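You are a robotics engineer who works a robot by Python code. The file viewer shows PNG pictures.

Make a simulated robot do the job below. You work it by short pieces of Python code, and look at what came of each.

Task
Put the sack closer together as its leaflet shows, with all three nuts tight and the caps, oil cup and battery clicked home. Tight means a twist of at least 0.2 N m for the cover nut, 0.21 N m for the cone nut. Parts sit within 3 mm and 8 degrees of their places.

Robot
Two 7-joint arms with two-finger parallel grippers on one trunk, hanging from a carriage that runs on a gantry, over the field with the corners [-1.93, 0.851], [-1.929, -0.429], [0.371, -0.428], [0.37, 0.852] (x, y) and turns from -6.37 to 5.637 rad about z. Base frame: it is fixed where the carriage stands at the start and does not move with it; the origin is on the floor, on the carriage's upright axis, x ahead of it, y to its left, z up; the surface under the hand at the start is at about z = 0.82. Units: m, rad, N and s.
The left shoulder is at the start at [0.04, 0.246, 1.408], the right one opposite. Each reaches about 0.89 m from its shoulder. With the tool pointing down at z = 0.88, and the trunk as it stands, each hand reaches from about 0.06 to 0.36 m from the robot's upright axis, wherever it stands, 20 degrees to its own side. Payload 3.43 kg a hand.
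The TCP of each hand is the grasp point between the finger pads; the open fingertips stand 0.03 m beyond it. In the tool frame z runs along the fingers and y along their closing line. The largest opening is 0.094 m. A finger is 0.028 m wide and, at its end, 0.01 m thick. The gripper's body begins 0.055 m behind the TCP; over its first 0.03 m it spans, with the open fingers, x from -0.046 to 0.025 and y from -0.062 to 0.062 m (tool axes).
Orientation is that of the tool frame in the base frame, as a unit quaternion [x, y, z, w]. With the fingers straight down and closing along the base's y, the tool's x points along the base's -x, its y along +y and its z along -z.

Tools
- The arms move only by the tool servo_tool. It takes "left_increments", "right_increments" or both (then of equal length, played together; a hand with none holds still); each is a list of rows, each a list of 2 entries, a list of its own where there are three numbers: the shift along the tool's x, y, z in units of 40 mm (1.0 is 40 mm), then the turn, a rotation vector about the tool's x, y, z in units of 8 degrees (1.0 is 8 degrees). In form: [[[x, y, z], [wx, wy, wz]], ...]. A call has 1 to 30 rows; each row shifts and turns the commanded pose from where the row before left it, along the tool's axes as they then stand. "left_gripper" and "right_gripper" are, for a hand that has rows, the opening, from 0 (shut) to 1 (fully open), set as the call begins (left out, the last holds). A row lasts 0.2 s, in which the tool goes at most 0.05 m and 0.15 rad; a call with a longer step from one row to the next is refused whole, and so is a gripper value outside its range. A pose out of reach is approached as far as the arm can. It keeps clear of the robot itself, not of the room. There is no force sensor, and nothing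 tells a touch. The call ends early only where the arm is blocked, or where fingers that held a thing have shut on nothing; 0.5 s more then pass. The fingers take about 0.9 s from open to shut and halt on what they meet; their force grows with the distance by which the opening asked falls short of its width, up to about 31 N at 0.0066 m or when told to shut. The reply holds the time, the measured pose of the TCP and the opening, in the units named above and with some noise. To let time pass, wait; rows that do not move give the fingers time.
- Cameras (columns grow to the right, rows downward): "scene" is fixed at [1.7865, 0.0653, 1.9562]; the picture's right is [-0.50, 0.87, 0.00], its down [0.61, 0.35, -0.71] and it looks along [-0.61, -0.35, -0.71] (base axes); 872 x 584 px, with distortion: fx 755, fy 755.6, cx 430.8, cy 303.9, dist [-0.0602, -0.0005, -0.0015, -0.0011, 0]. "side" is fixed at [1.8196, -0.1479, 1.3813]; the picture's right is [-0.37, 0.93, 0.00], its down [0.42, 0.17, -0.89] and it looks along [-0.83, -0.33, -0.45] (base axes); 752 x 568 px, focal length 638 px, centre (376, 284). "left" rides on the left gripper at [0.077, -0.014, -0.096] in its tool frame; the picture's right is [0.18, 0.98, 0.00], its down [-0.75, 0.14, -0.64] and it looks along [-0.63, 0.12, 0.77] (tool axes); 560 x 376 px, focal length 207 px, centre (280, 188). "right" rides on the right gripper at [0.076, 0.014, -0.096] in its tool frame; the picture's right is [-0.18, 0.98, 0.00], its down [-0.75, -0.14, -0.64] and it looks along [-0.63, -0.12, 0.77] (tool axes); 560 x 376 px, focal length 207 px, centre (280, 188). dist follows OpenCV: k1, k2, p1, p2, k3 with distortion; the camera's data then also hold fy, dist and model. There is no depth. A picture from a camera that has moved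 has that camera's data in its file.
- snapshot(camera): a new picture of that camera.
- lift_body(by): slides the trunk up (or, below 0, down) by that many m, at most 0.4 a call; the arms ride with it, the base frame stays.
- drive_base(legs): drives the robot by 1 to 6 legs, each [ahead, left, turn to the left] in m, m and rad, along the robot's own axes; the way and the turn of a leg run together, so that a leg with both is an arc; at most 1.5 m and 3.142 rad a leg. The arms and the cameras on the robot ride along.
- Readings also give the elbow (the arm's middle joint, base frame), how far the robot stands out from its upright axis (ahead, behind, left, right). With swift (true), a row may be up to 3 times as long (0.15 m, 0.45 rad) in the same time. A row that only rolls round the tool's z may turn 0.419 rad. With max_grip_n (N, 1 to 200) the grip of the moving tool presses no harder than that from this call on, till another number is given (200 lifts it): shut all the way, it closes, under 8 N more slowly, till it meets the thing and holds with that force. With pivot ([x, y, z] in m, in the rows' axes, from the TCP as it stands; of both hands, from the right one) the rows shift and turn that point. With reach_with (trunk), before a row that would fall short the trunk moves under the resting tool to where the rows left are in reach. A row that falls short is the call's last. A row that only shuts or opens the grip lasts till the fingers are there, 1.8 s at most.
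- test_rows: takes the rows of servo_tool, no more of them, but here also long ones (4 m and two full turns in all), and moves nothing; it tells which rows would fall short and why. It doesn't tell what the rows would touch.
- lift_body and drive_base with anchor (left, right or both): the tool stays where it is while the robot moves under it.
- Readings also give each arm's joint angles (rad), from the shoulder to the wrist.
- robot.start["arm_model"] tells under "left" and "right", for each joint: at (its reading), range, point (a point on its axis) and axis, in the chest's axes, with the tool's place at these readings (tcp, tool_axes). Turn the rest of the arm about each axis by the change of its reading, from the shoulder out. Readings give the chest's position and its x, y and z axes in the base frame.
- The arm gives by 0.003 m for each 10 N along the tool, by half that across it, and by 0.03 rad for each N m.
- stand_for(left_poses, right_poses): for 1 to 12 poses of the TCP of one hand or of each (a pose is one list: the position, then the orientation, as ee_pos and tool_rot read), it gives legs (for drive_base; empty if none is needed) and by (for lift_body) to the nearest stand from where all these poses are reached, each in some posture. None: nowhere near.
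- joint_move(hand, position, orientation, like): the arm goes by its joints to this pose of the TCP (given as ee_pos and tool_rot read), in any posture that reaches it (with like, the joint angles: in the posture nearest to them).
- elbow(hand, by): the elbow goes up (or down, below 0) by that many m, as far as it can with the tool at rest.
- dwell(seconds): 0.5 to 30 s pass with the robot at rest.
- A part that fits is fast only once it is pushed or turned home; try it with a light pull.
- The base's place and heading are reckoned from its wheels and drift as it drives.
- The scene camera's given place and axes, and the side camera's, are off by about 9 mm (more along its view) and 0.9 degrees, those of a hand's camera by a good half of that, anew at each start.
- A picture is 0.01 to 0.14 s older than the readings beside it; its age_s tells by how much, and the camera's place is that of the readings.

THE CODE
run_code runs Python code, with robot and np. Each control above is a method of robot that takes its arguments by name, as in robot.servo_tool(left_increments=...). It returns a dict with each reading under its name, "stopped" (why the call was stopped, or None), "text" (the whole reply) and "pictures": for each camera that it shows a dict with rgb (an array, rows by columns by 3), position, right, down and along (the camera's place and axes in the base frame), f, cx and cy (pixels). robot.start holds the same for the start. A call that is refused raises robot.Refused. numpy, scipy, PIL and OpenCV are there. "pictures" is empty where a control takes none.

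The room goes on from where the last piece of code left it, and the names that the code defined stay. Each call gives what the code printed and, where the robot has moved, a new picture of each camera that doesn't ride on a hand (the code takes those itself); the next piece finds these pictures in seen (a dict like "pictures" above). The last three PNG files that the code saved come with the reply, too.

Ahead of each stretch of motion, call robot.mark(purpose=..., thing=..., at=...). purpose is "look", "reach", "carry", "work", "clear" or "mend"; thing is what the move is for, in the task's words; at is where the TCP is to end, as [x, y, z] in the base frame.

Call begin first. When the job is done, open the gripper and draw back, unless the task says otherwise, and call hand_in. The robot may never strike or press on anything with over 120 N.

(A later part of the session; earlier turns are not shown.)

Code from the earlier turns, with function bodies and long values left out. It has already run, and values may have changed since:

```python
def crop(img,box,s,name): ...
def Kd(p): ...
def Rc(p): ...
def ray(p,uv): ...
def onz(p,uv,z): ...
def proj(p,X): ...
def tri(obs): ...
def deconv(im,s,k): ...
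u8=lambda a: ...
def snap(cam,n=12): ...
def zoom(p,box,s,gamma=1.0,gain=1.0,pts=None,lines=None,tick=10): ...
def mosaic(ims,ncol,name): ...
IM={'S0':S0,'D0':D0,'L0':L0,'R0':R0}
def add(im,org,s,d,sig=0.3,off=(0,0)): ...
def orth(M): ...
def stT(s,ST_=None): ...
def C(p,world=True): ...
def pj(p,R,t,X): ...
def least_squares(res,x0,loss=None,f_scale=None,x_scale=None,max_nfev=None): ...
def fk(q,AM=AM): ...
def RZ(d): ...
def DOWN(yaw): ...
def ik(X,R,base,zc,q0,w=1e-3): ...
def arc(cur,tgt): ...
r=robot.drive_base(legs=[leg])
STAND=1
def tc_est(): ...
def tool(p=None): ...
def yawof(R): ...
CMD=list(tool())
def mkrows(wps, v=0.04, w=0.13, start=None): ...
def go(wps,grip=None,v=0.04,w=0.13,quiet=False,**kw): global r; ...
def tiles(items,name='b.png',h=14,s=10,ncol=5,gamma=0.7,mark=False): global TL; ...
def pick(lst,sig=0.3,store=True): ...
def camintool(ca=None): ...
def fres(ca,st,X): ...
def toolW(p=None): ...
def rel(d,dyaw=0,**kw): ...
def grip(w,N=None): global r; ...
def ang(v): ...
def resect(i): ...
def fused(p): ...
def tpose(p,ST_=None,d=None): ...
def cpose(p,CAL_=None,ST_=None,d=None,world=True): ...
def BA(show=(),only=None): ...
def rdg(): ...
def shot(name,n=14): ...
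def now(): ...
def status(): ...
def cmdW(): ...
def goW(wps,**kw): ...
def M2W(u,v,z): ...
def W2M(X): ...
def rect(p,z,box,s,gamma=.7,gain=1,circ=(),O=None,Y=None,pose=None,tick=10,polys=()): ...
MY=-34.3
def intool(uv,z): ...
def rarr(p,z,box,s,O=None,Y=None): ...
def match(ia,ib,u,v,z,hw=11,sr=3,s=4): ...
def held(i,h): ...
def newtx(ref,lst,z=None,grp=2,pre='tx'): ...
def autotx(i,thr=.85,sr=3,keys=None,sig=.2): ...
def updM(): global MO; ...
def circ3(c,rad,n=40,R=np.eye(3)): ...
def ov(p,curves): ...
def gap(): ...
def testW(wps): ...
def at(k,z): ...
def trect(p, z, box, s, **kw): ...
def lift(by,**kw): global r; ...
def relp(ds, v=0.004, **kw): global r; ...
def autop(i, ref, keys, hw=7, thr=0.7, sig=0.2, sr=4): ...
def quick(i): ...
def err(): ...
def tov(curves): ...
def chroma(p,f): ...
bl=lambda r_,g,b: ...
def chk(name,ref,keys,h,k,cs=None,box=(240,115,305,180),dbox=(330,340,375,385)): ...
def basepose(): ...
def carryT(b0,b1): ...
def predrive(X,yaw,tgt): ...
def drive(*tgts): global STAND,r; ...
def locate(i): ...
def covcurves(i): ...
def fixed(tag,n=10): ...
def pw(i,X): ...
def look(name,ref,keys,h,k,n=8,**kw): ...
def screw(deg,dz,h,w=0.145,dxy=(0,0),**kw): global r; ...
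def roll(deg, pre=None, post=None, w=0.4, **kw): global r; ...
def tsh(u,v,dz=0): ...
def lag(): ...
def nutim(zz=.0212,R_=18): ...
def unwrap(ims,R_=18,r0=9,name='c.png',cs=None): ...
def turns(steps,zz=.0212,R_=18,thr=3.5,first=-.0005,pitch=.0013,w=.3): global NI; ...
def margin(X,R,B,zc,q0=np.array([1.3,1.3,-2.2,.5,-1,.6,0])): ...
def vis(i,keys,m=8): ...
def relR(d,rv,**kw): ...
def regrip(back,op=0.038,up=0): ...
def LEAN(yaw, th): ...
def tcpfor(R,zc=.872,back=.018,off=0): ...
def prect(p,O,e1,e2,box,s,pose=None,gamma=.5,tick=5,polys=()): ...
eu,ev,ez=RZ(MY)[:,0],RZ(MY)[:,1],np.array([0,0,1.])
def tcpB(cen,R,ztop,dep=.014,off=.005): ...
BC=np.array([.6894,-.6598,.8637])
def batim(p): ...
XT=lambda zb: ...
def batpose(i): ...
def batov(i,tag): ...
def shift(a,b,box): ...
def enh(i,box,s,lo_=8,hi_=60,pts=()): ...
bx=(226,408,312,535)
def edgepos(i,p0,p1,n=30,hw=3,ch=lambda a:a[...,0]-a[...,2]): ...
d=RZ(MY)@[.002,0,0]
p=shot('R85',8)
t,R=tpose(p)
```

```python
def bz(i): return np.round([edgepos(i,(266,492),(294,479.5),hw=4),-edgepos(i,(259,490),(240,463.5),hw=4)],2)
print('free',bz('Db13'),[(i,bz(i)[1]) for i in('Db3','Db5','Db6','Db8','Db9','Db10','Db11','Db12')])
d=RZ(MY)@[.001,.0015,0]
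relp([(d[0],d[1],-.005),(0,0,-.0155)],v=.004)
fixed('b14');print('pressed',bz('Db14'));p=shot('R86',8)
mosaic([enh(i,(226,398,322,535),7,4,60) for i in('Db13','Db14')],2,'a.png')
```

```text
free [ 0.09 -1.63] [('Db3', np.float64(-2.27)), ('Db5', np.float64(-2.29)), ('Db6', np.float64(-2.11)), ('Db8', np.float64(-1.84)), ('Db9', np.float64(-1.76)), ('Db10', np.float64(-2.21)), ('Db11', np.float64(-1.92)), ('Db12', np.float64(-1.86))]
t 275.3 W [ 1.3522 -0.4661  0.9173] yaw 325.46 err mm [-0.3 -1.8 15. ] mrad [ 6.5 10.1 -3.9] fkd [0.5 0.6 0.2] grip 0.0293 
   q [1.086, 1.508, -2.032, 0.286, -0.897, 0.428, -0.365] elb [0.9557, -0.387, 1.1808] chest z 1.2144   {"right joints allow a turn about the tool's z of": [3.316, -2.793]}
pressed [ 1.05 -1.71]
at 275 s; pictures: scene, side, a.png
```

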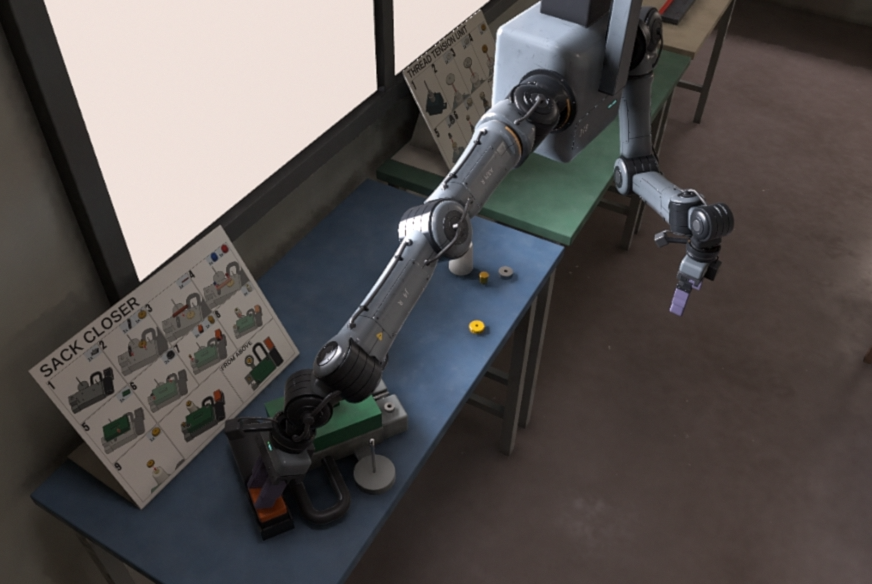

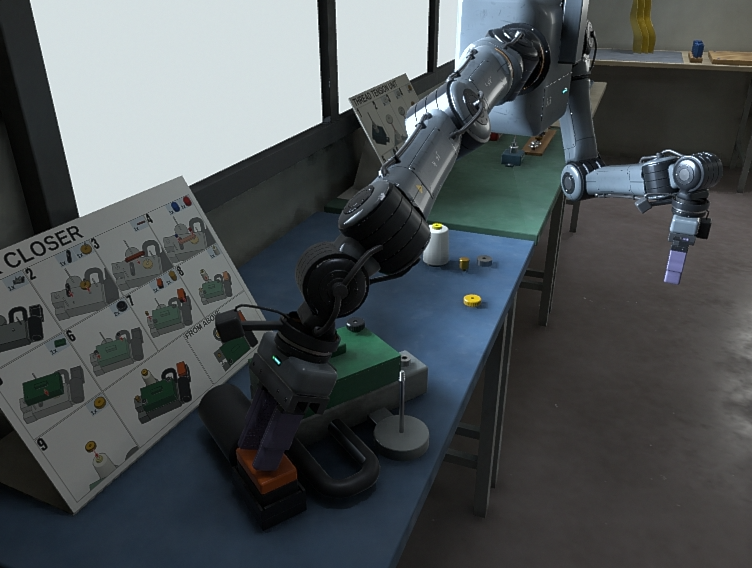

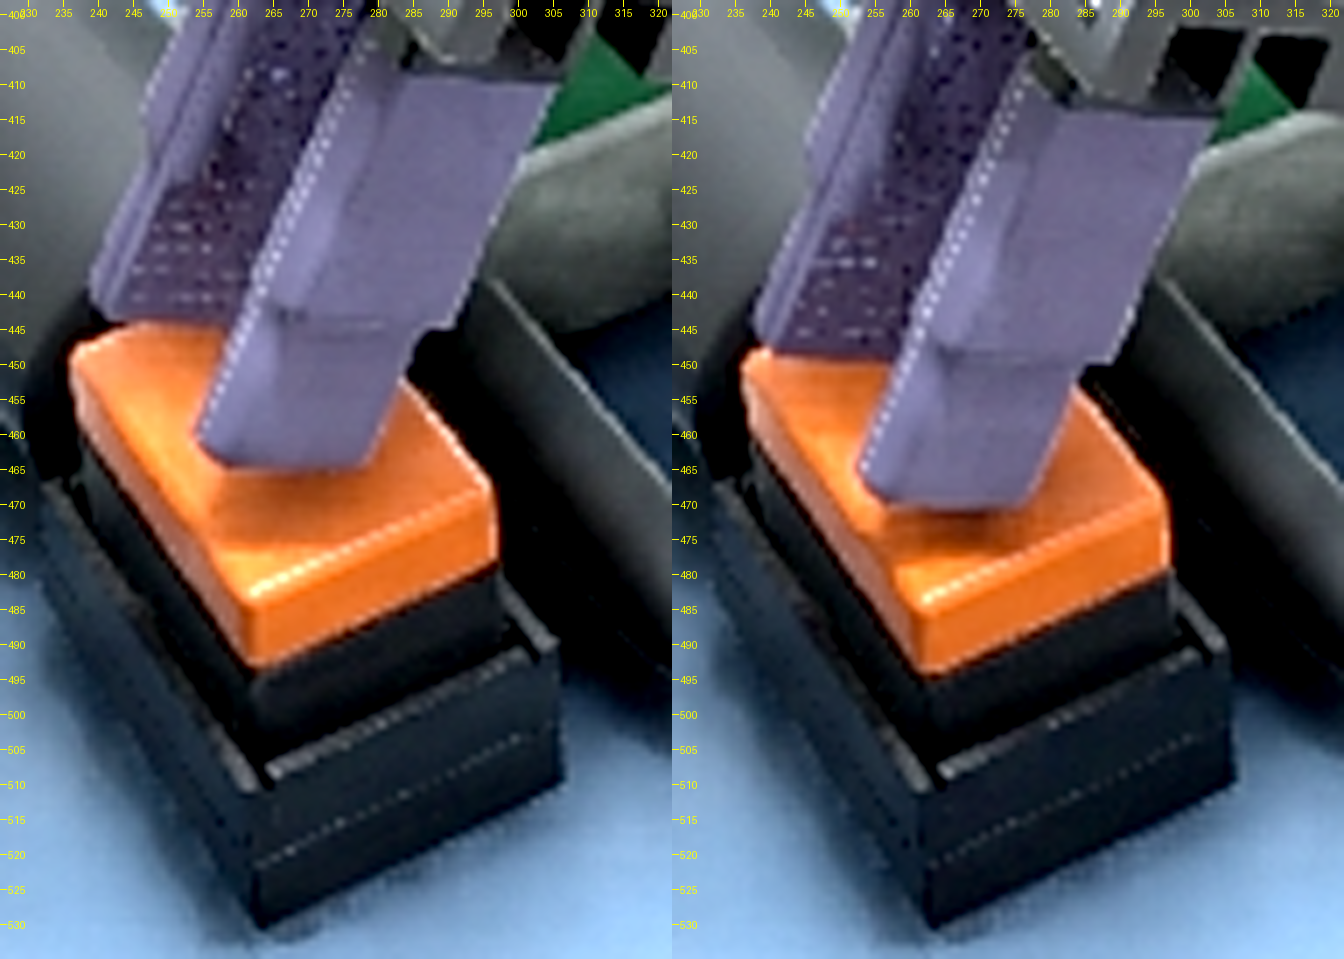

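```python
relp([(-.006,.0006,.001)],v=.006)
fixed('b15');print('pressed',bz('Db14'),bz('Db15'));p=shot('R87',8)
def hz(i,v=143.5): return prect(IM[i],M2W(0,v,0),-eu,ez,(-175,815,-105,895),8,gamma=.4)
mosaic([hz('Db13'),hz('Db15'),hz('Db13',148.6)],3,'a.png')
print('trunk',shift('Db13','Db14',(500,10,580,130)),shift('Db13','Db15',(500,10,580,130)))
```

```text
t 276.0 W [ 1.3528 -0.4671  0.9173] yaw 325.28 err mm [ 6.2 -3.5 14.1] mrad [ 2.6 -4.5 -4.2] fkd [ 0.3 -2.3 -0.3] grip 0.0293 
   q [1.145, 1.571, -1.943, 0.387, -0.939, 0.272, -0.422] elb [0.9582, -0.4035, 1.1889] chest z 1.2133   {"right joints allow a turn about the tool's z of": [3.316, -2.618]}
pressed [ 1.05 -1.71] [ 1.02 -1.78]
trunk (array([1.14, 0.1 ], dtype=float32), 0.968) (array([-0.22, -0.26], dtype=float32), 0.978)
at 276 s; pictures: scene, side, a.png
```

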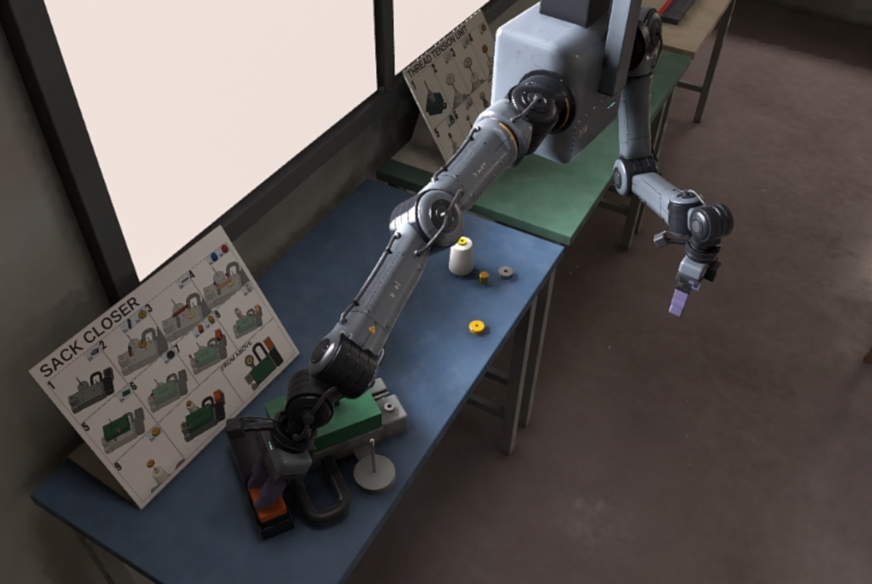

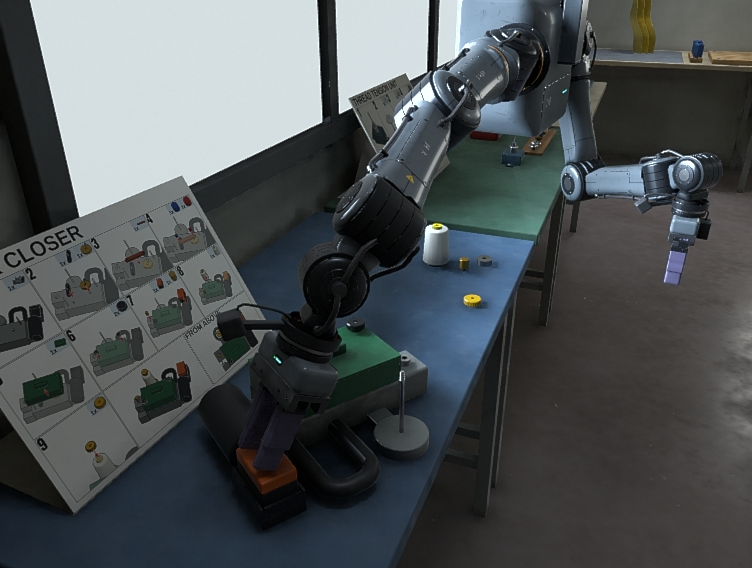

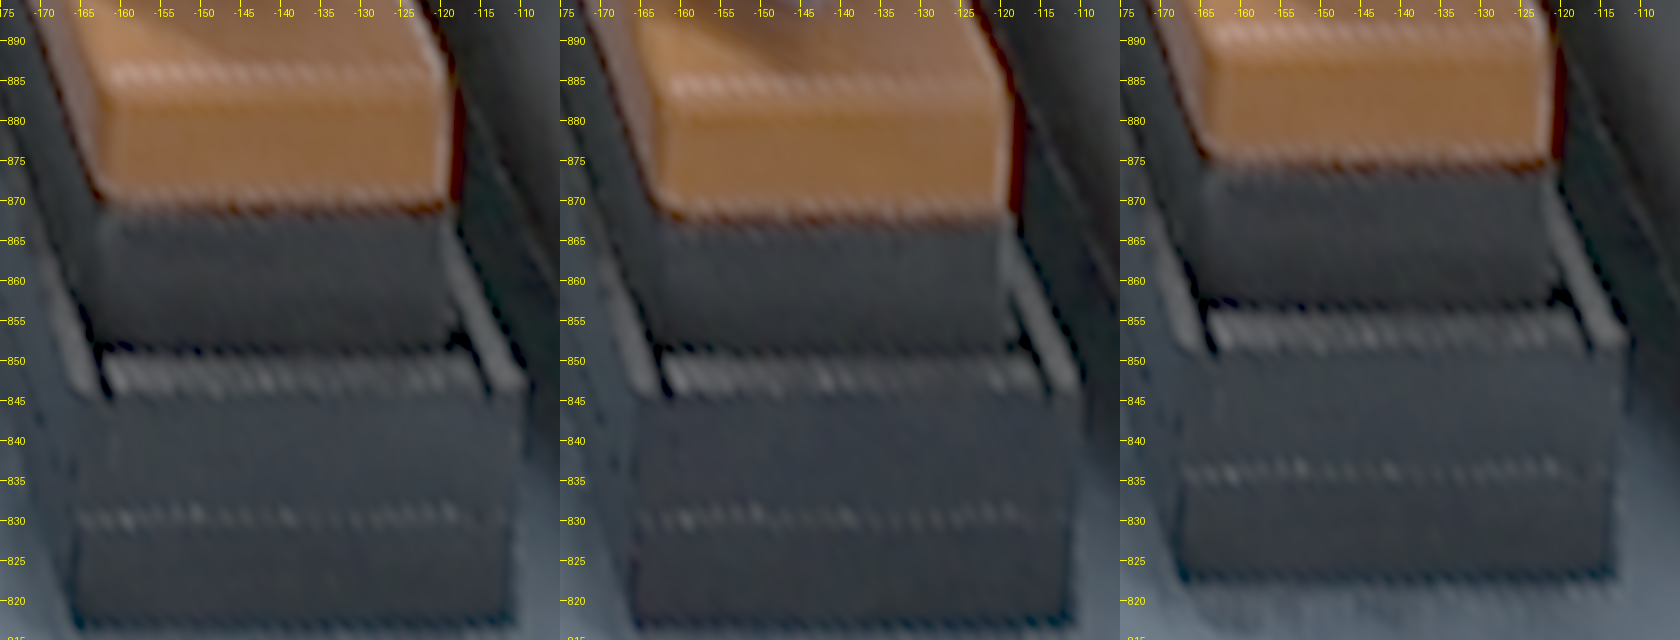

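```python
def hz2(i,v,z0=850): return prect(IM[i],M2W(0,v,0),-eu,ez,(-175,z0,-105,z0+70),8,gamma=.4)
e1=RZ(-26)[:,0];e2=RZ(-26)[:,1]
mosaic([hz2('Db1',141.5),hz2('Db15',143.5,820),prect(IM['Dn2'],at(BC,0)+e2*.035,-e1,ez,(-35,810,35,880),8,gamma=.4),
 hz2('Sb1',141.5),hz2('Sb15',143.5,820),prect(IM['Sn2'],at(BC,0)+e2*.035,-e1,ez,(-35,810,35,880),8,gamma=.4)],3,'a.png')
```

```text
at 276 s; pictures: a.png
```

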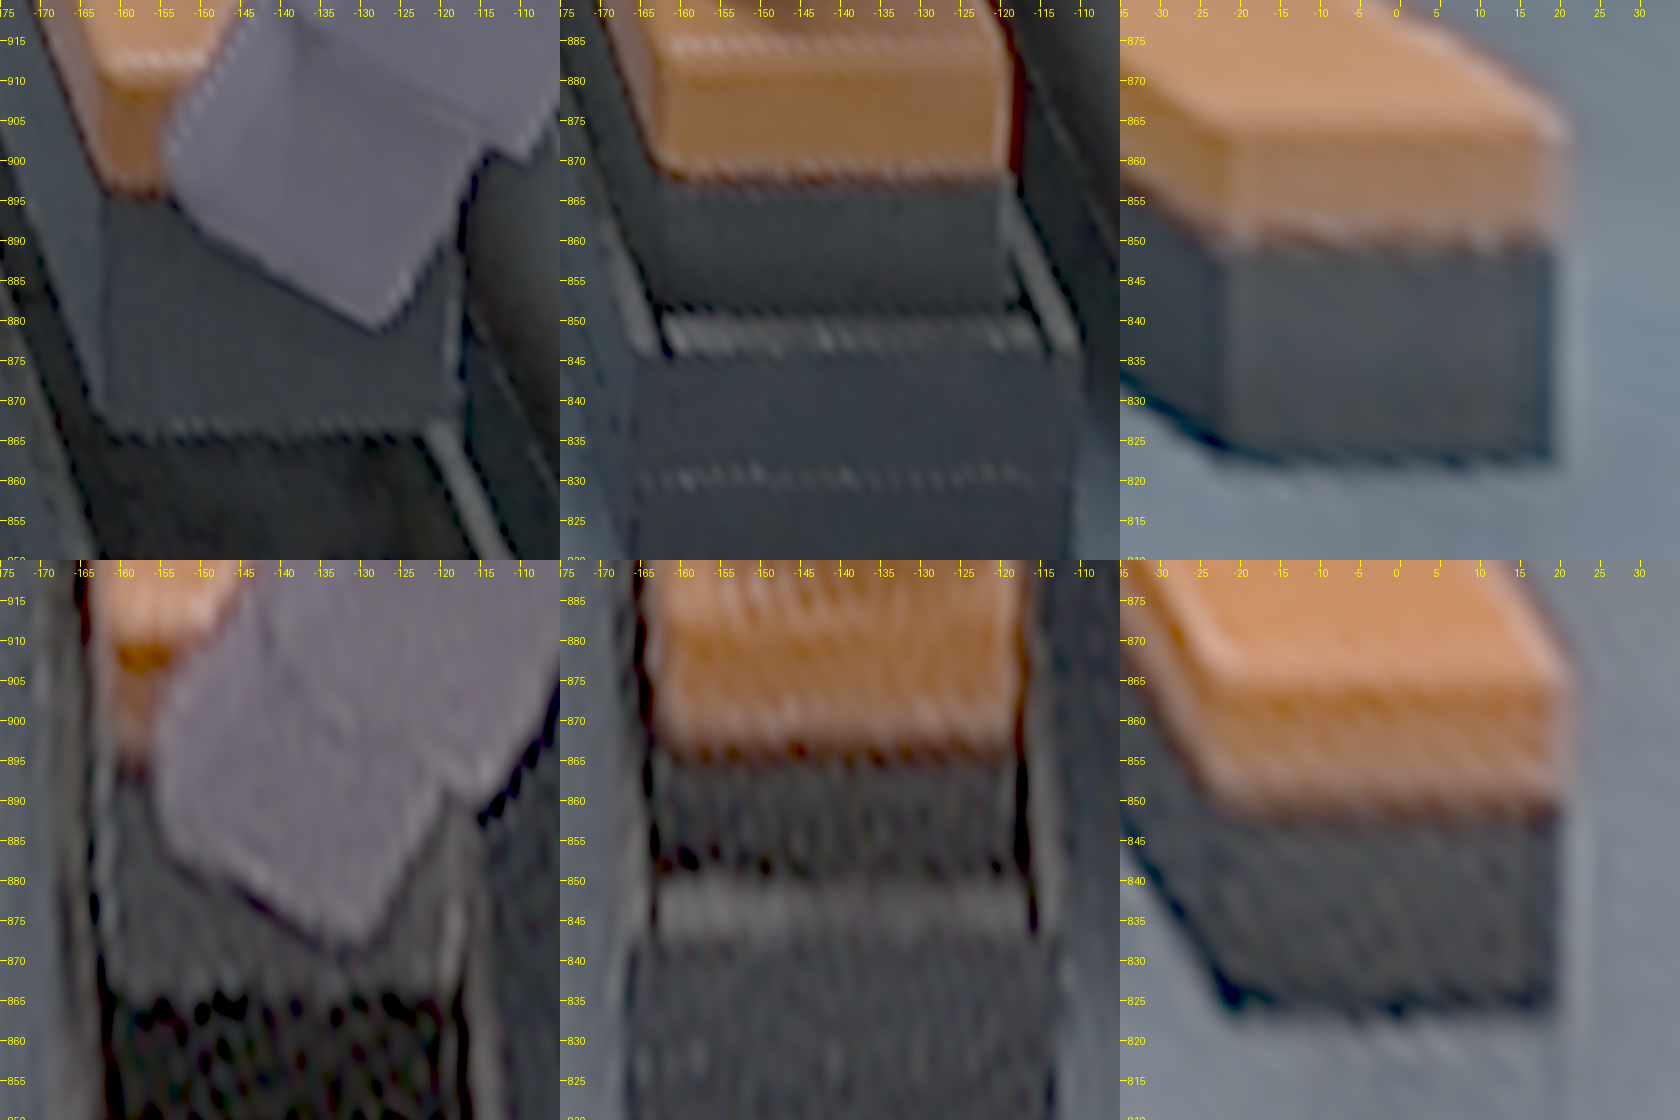

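```python
relp([(.006,-.0015,.016),(-.001,.0005,.005)],v=.005)
fixed('b16');print('free before',bz('Db13'),'pressed',bz('Db15'),'now',bz('Db16'));p=shot('R88',8)
mosaic([hz('Db13'),hz('Db15'),hz('Db16')],3,'a.png')
```

```text
t 278.3 W [ 1.3501 -0.4656  0.9221] yaw 325.96 err mm [-1.4 -1.  -2.1] mrad [-3.   4.6  2.2] fkd [-0.   1.1  0.3] grip 0.0298 
   q [1.134, 1.518, -1.963, 0.278, -0.956, 0.339, -0.461] elb [0.9572, -0.3853, 1.183] chest z 1.2136   {"right joints allow a turn about the tool's z of": [3.491, -2.443]}
free before [ 0.09 -1.63] pressed [ 1.02 -1.78] now [ 1.   -2.01]
at 278 s; pictures: scene, side, a.png
```

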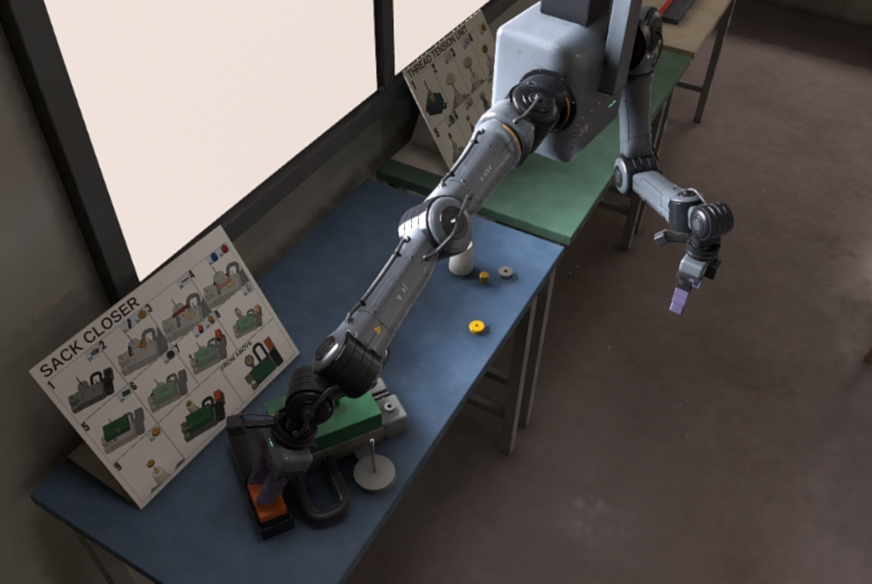

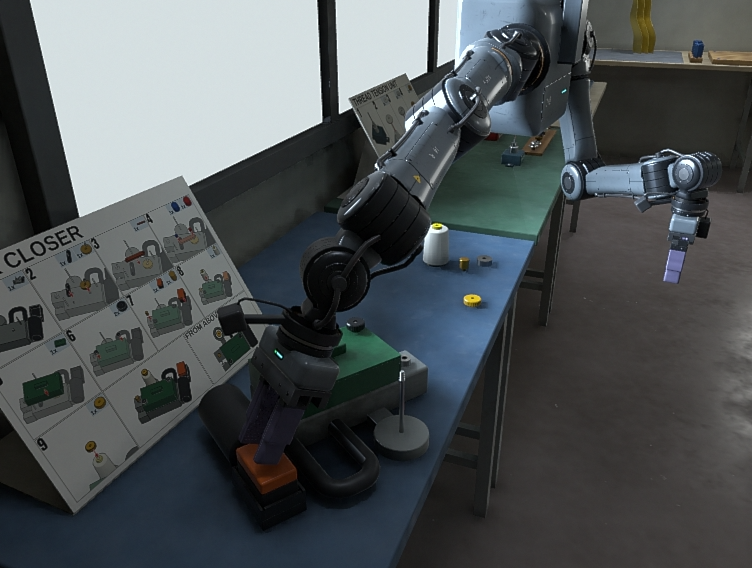

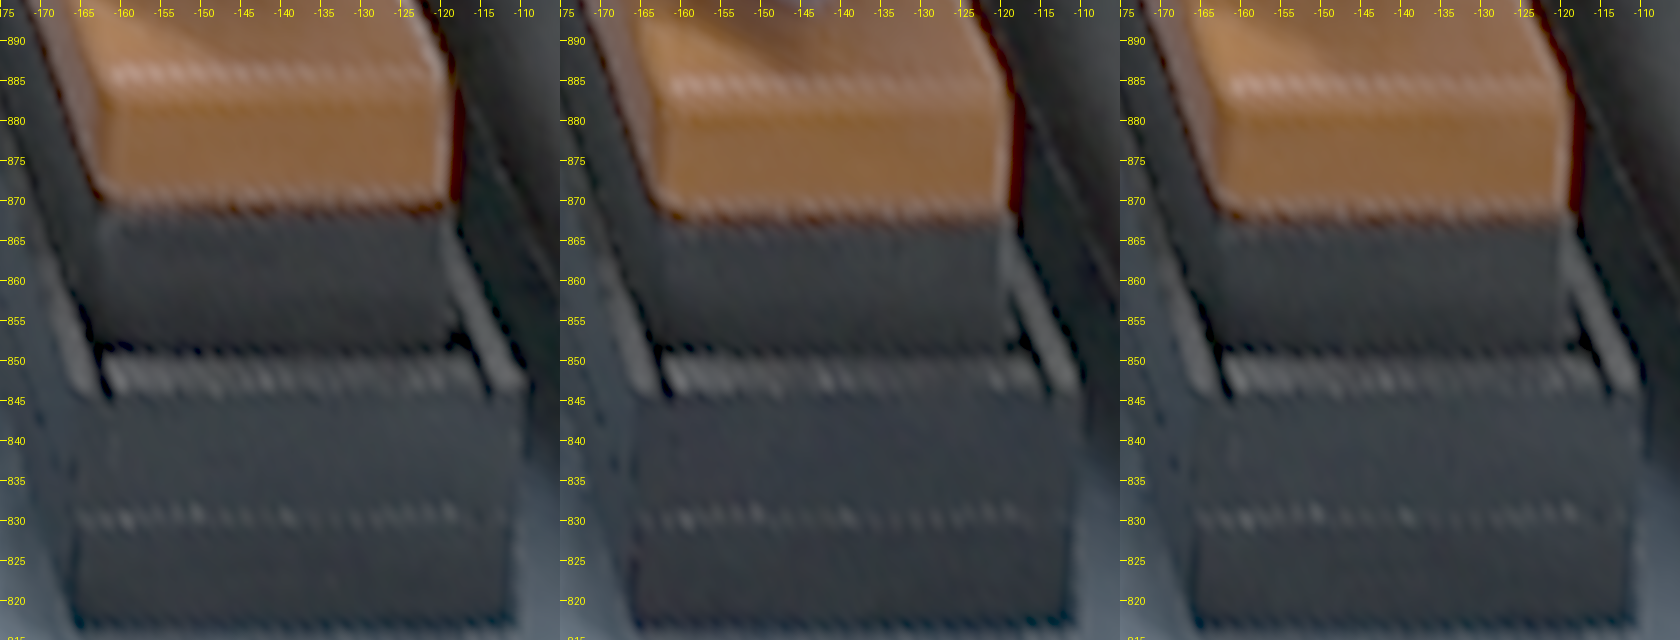

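```python
grip(.078)
p=now();t,R=tpose(p);print(W2M(t))
d=RZ(MY)@[-.0015,(108.6-W2M(t)[1])*1e-3*.7,0]
relp([(d[0],d[1],-.021)],v=.008)
grip(0,N=5)
fixed('b17');p=shot('R89',8)
relp([(0,0,.005)],v=.003)
fixed('b18');p=shot('R90',8)
print('battery vs free8',shift('Db8','Db17',(232,452,262,496)),'pull',shift('Db17','Db18',(232,452,262,496)),'finger',shift('Db17','Db18',(280,440,325,485)))
mosaic([enh(i,(226,398,322,535),7,4,60) for i in('Db17','Db18')],2,'a.png')
```

```text
t 279.4 W [ 1.3497 -0.4655  0.9222] yaw 325.92 err mm [-1.9 -0.8 -2.1] mrad [-1.8  3.4  2.5] fkd [ 0.4 -0.1  1.4] grip 0.0774 
   q [1.141, 1.524, -1.953, 0.284, -0.962, 0.323, -0.468] elb [0.9559, -0.3863, 1.1828] chest z 1.2136   {"right joints allow a turn about the tool's z of": [3.491, -2.443]}
[132.0158 107.7201  52.9767]
t 280.5 W [ 1.35   -0.4653  0.9139] yaw 326.36 err mm [-0.6 -2.1 10.7] mrad [-31.6  12.6  -6.5] fkd [ 1.1 -0.5 -1.2] grip 0.0769 
   q [1.08, 1.51, -1.976, 0.309, -0.939, 0.349, -0.401] elb [0.9552, -0.3833, 1.1811] chest z 1.2128   {"right joints allow a turn about the tool's z of": [3.316, -2.618]}
t 282.2 W [ 1.3485 -0.4636  0.9012] yaw 325.69 err mm [-2.2 -0.3 -2. ] mrad [0.9 0.9 0.4] fkd [ 1.6  1.2 -0.1] grip 0.07 
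   q [1.063, 1.546, -1.967, 0.389, -0.876, 0.339, -0.339] elb [0.9545, -0.3996, 1.1863] chest z 1.2131   {"right joints allow a turn about the tool's z of": [3.316, -2.618]}
t 283.0 W [ 1.348  -0.4637  0.9051] yaw 325.66 err mm [-2.7 -0.5 -3.1] mrad [ 5.  -0.5  2.2] fkd [ 1.8  0.3 -0.8] grip 0.07 
   q [1.08, 1.553, -1.951, 0.387, -0.894, 0.321, -0.365] elb [0.9555, -0.403, 1.1868] chest z 1.2131   {"right joints allow a turn about the tool's z of": [3.491, -2.618]}
battery vs free8 (array([-0.43,  1.68], dtype=float32), 0.998) pull (array([-0.17, -2.33], dtype=float32), 0.993) finger (array([-0.75, -1.24], dtype=float32), 0.988)
at 283 s; pictures: scene, side, a.png
```

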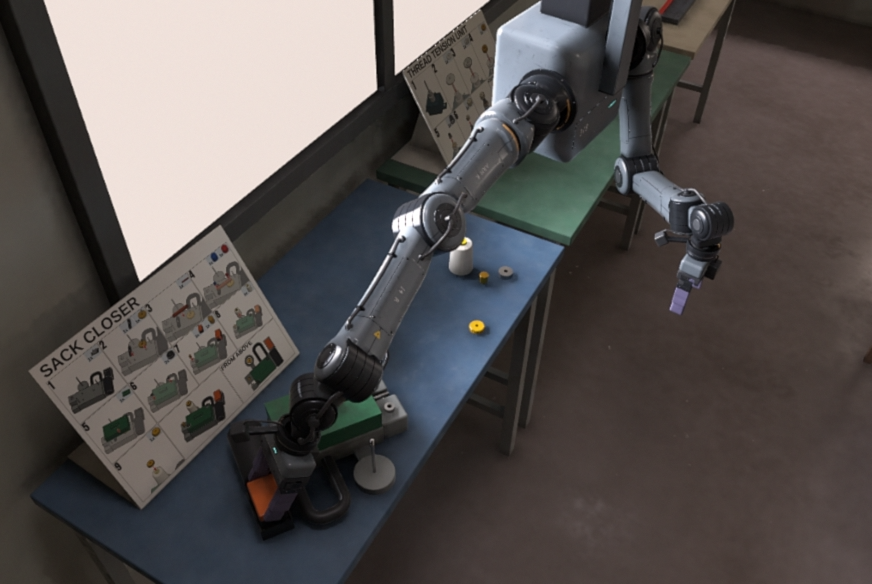

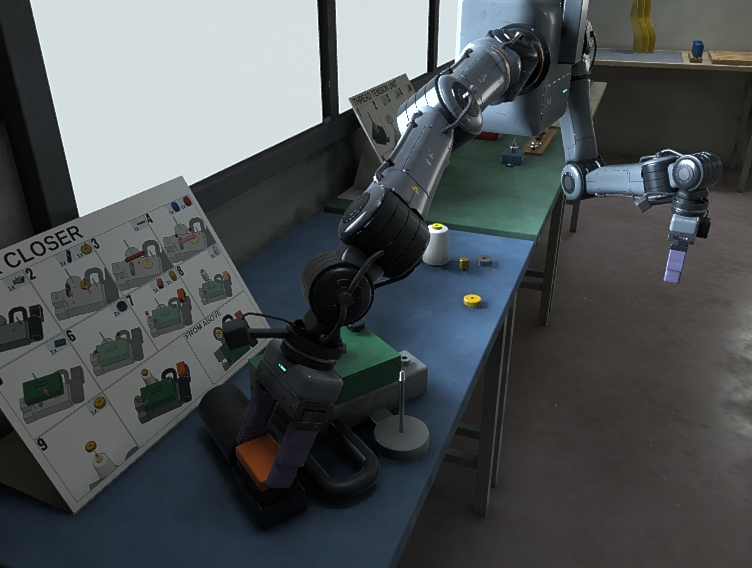

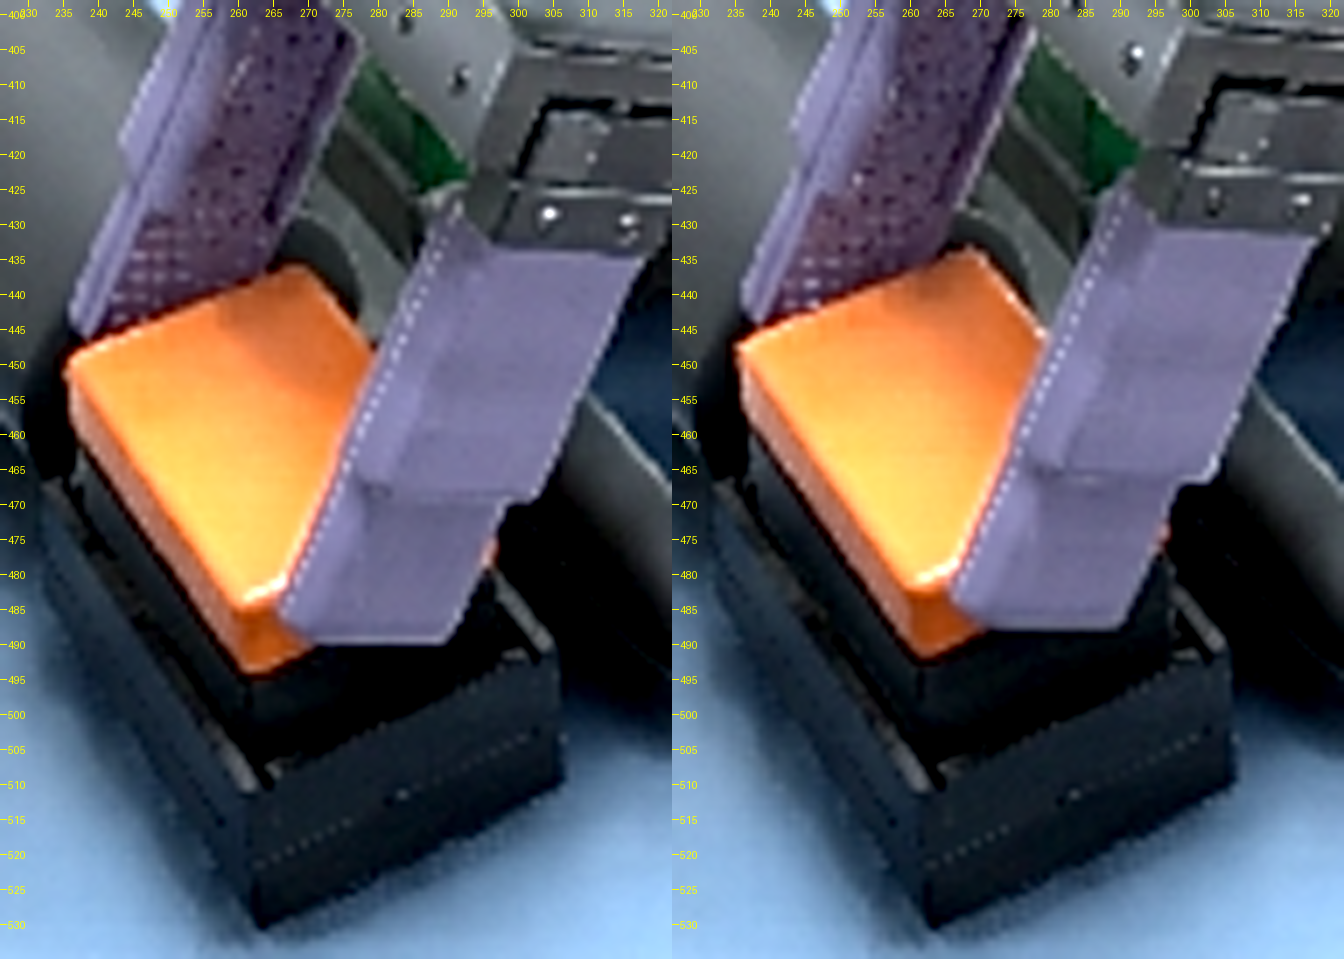

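```python
robot.mark(purpose='work',thing='battery',at=[1.350,-.465,.900])
grip(0,N=200)
relp([(0,0,.017)],v=.008)
p=shot('R91',8)
relp([(.0003,0,-.0185),(-.0058,.0019,-.0185)],v=.005)
fixed('b19');p=shot('R92',8)
bb=(232,452,262,496)
print('battery vs b17',shift('Db17','Db19',bb),'vs b10',shift('Db10','Db19',bb),'vs b8',shift('Db8','Db19',bb))
def bz2(i): return np.round([edgepos(i,(240,447.6),(264,438),hw=4),-edgepos(i,(259,490),(240,463.5),hw=4),edgepos(i,(236.5,452),(237.3,459),hw=3)],2)
for k in (3,5,6,8,9,10,11,12,17,18,19): print(k,bz2('Db%d'%k))
mosaic([batim(IM['R91']),batim(p)],2,'c.png')
mosaic([enh(i,(226,398,322,535),7,4,60) for i in('Db17','Db19')],2,'a.png')
```

```text
t 283.6 W [ 1.3494 -0.4643  0.9062] yaw 325.83 err mm [-1.3 -1.  -2. ] mrad [2.8 5.6 2.3] fkd [ 1.   0.4 -0.4] grip 0.0696 
   q [1.061, 1.531, -1.969, 0.346, -0.89, 0.367, -0.361] elb [0.9544, -0.3953, 1.1827] chest z 1.2131   {"right joints allow a turn about the tool's z of": [3.491, -2.618]}
t 285.7 W [ 1.3496 -0.4658  0.9233] yaw 325.96 err mm [-1.  -2.5 -2. ] mrad [-0.7  6.8  2.7] fkd [1.  0.9 0.2] grip 0.0696 
   q [1.119, 1.513, -1.943, 0.26, -0.965, 0.346, -0.475] elb [0.9562, -0.3873, 1.1825] chest z 1.2131   {"right joints allow a turn about the tool's z of": [3.491, -2.443]}
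t 287.9 W [ 1.3483 -0.4629  0.9017] yaw 325.69 err mm [ 3.1 -1.5 13.5] mrad [ 1.7 -3.4  2.2] fkd [ 0.6  0.4 -0.2] grip 0.0696 
   q [1.052, 1.578, -1.916, 0.45, -0.881, 0.284, -0.34] elb [0.9551, -0.407, 1.1908] chest z 1.214   {"right joints allow a turn about the tool's z of": [3.142, -2.618]}
battery vs b17 (array([ 0.22, -0.4 ], dtype=float32), 0.988) vs b10 (array([0.01, 0.03], dtype=float32), 0.999) vs b8 (array([-0.  ,  1.36], dtype=float32), 0.999)
3 [-0.25 -2.27 -0.73]
5 [-0.27 -2.29 -0.75]
6 [-0.54 -2.11 -0.74]
8 [-1.11 -1.84 -1.08]
9 [-1.2  -1.76 -0.88]
10 [-0.19 -2.21 -0.74]
11 [-0.8  -1.92 -0.9 ]
12 [-1.15 -1.86 -1.1 ]
17 [-0.52 -2.24 -0.6 ]
18 [-2.38 -1.53 -1.01]
19 [-0.22 -2.28 -0.87]
at 288 s; pictures: scene, side, c.png, a.png
```

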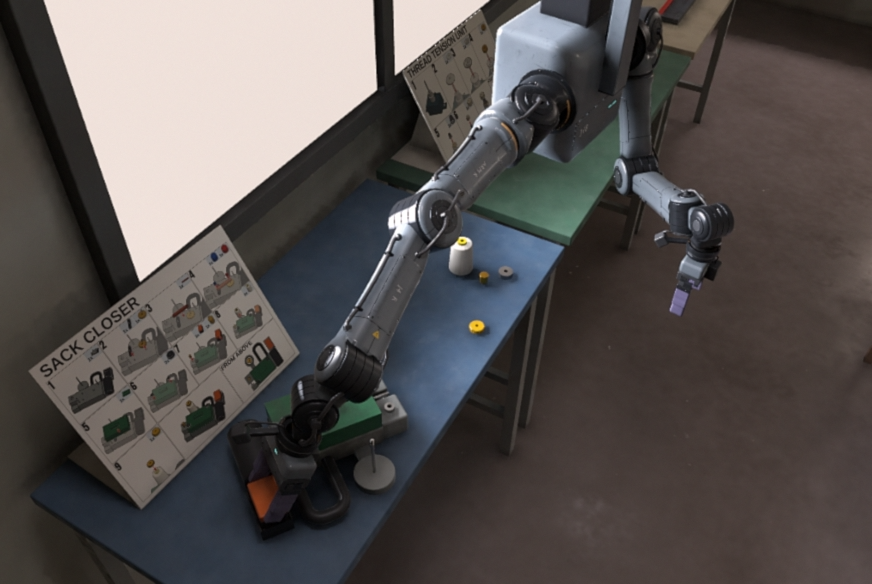

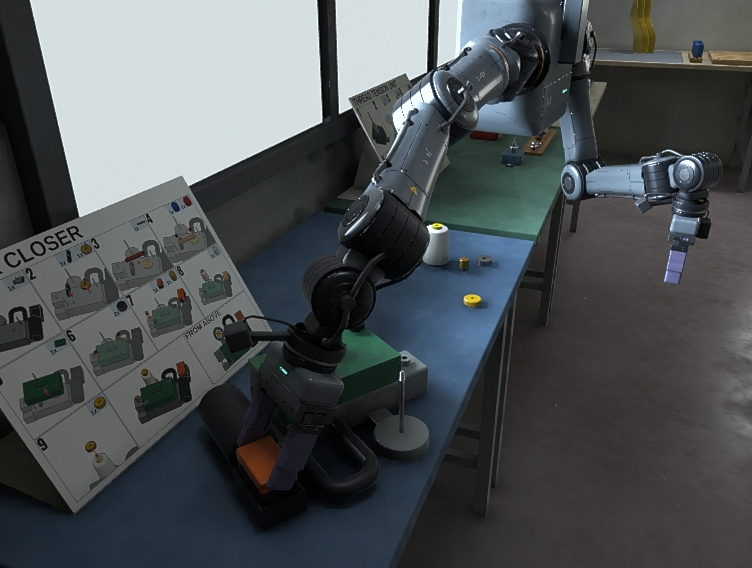

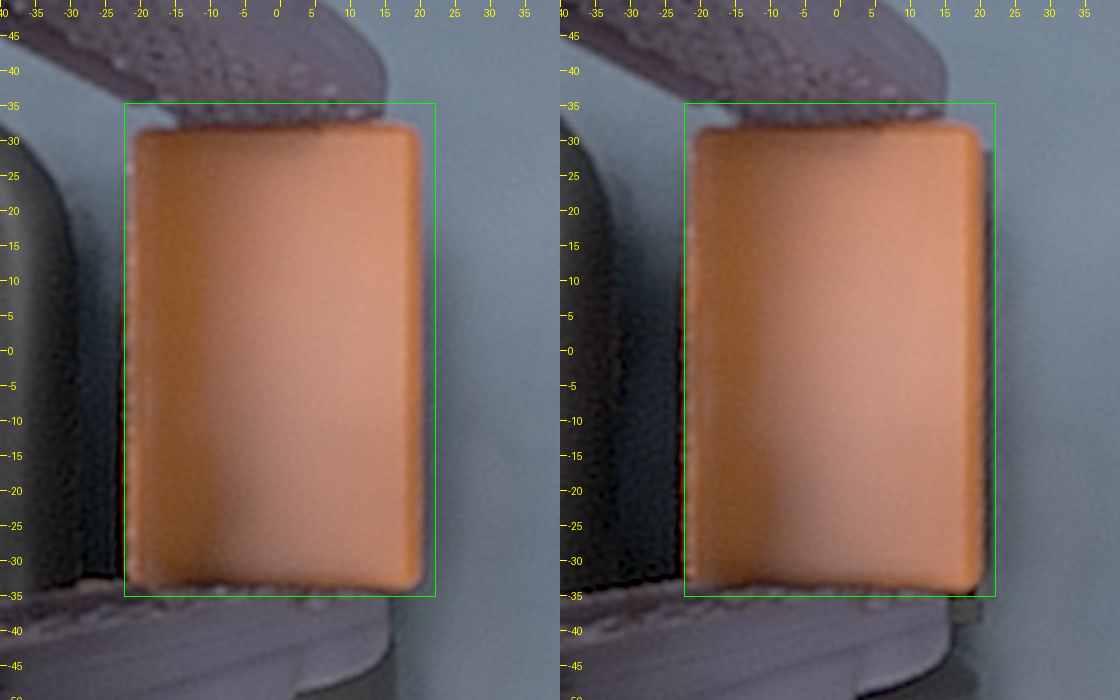

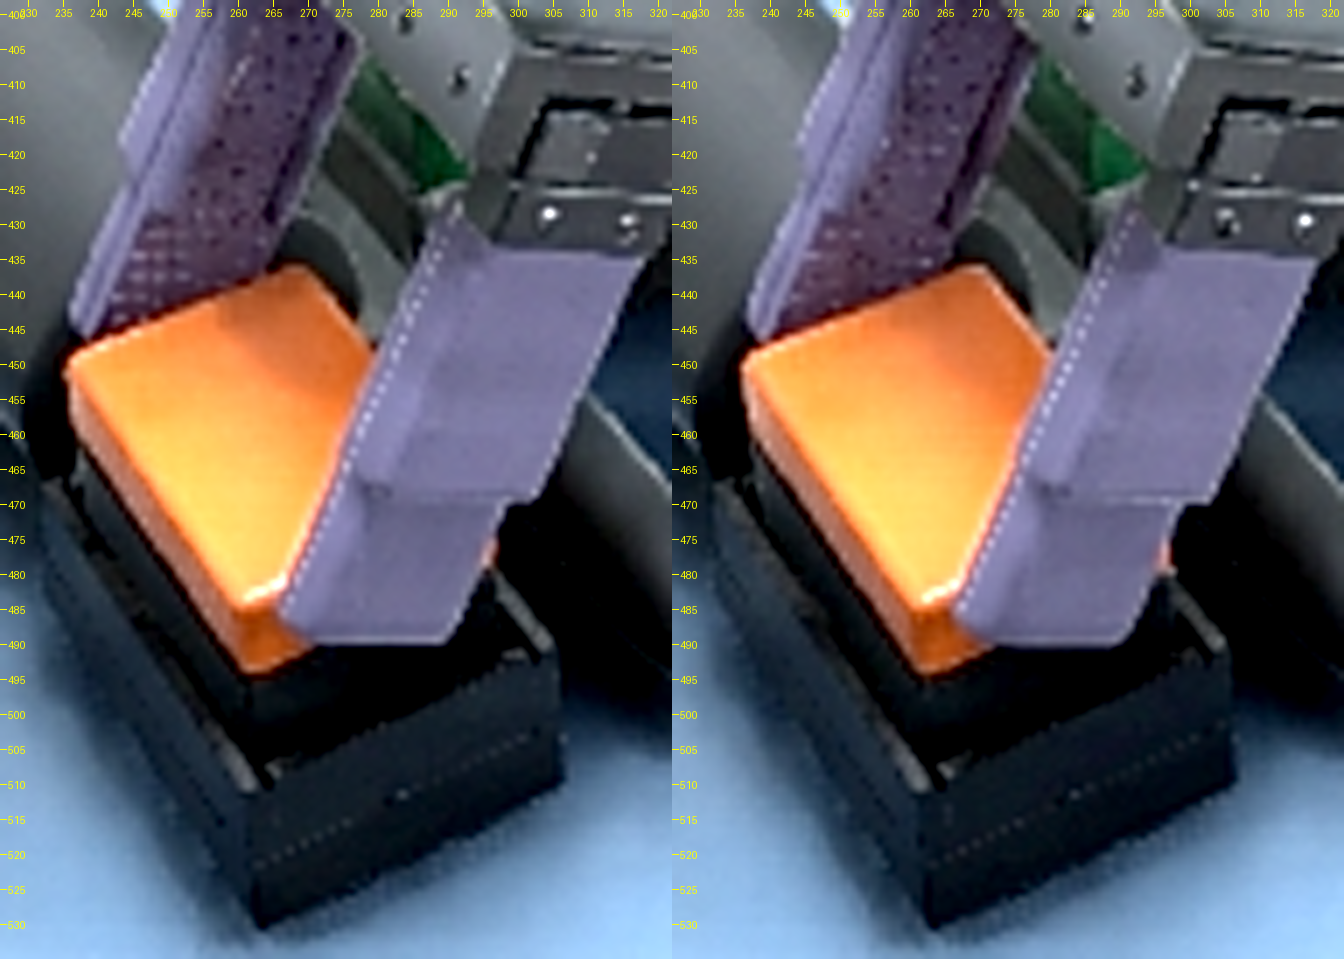

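```python
def push(d):
    global r
    A,b=stT(STAND);d=A.T@np.array(d,float);rows=[[(CMD[1].T@d/.04).tolist(),[0,0,0]]]
    t=robot.test_rows(right_increments=rows)['text']
    if not t.startswith('every row'): raise RuntimeError(t)
    r=robot.servo_tool(right_increments=rows);CMD[0]=CMD[0]+d;status()
    if r['stopped']:
        p=now();CMD[0],CMD[1]=p['fu'][0].copy(),p['fu'][1].copy();print('CMD reset')
push((-.004,.0013,-.0125))
fixed('b20');p=shot('R93',8)
print('battery vs b19',shift('Db19','Db20',bb),bz2('Db20'))
mosaic([batim(IM['R92']),batim(p)],2,'c.png')
mosaic([enh(i,(226,398,322,535),7,4,60) for i in('Db19','Db20')],2,'a.png')
```

```text
t 288.7 W [ 1.349  -0.4638  0.8946] yaw 325.27 err mm [ 7.8 -3.7 18.8] mrad [  7.2 -16.3   1.6] fkd [ 0.4 -0.2 -0.2] grip 0.0698 
   q [1.038, 1.607, -1.911, 0.52, -0.846, 0.257, -0.297] elb [0.9561, -0.4157, 1.1993] chest z 1.2123 STOP stopped in row 1 (right hand): the arm was blocked; the commanded pose is now the measured one {"right joints allow a turn about the tool's z of": [3.316, -2.618], 'stopped in row 1 (right hand)': 'the arm was blocked; the commanded pose is now the measured one'}
CMD reset
battery vs b19 (array([ 0.06, -0.15], dtype=float32), 0.998) [-0.27 -2.14 -0.72]
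at 289 s; pictures: scene, side, c.png, a.png
```

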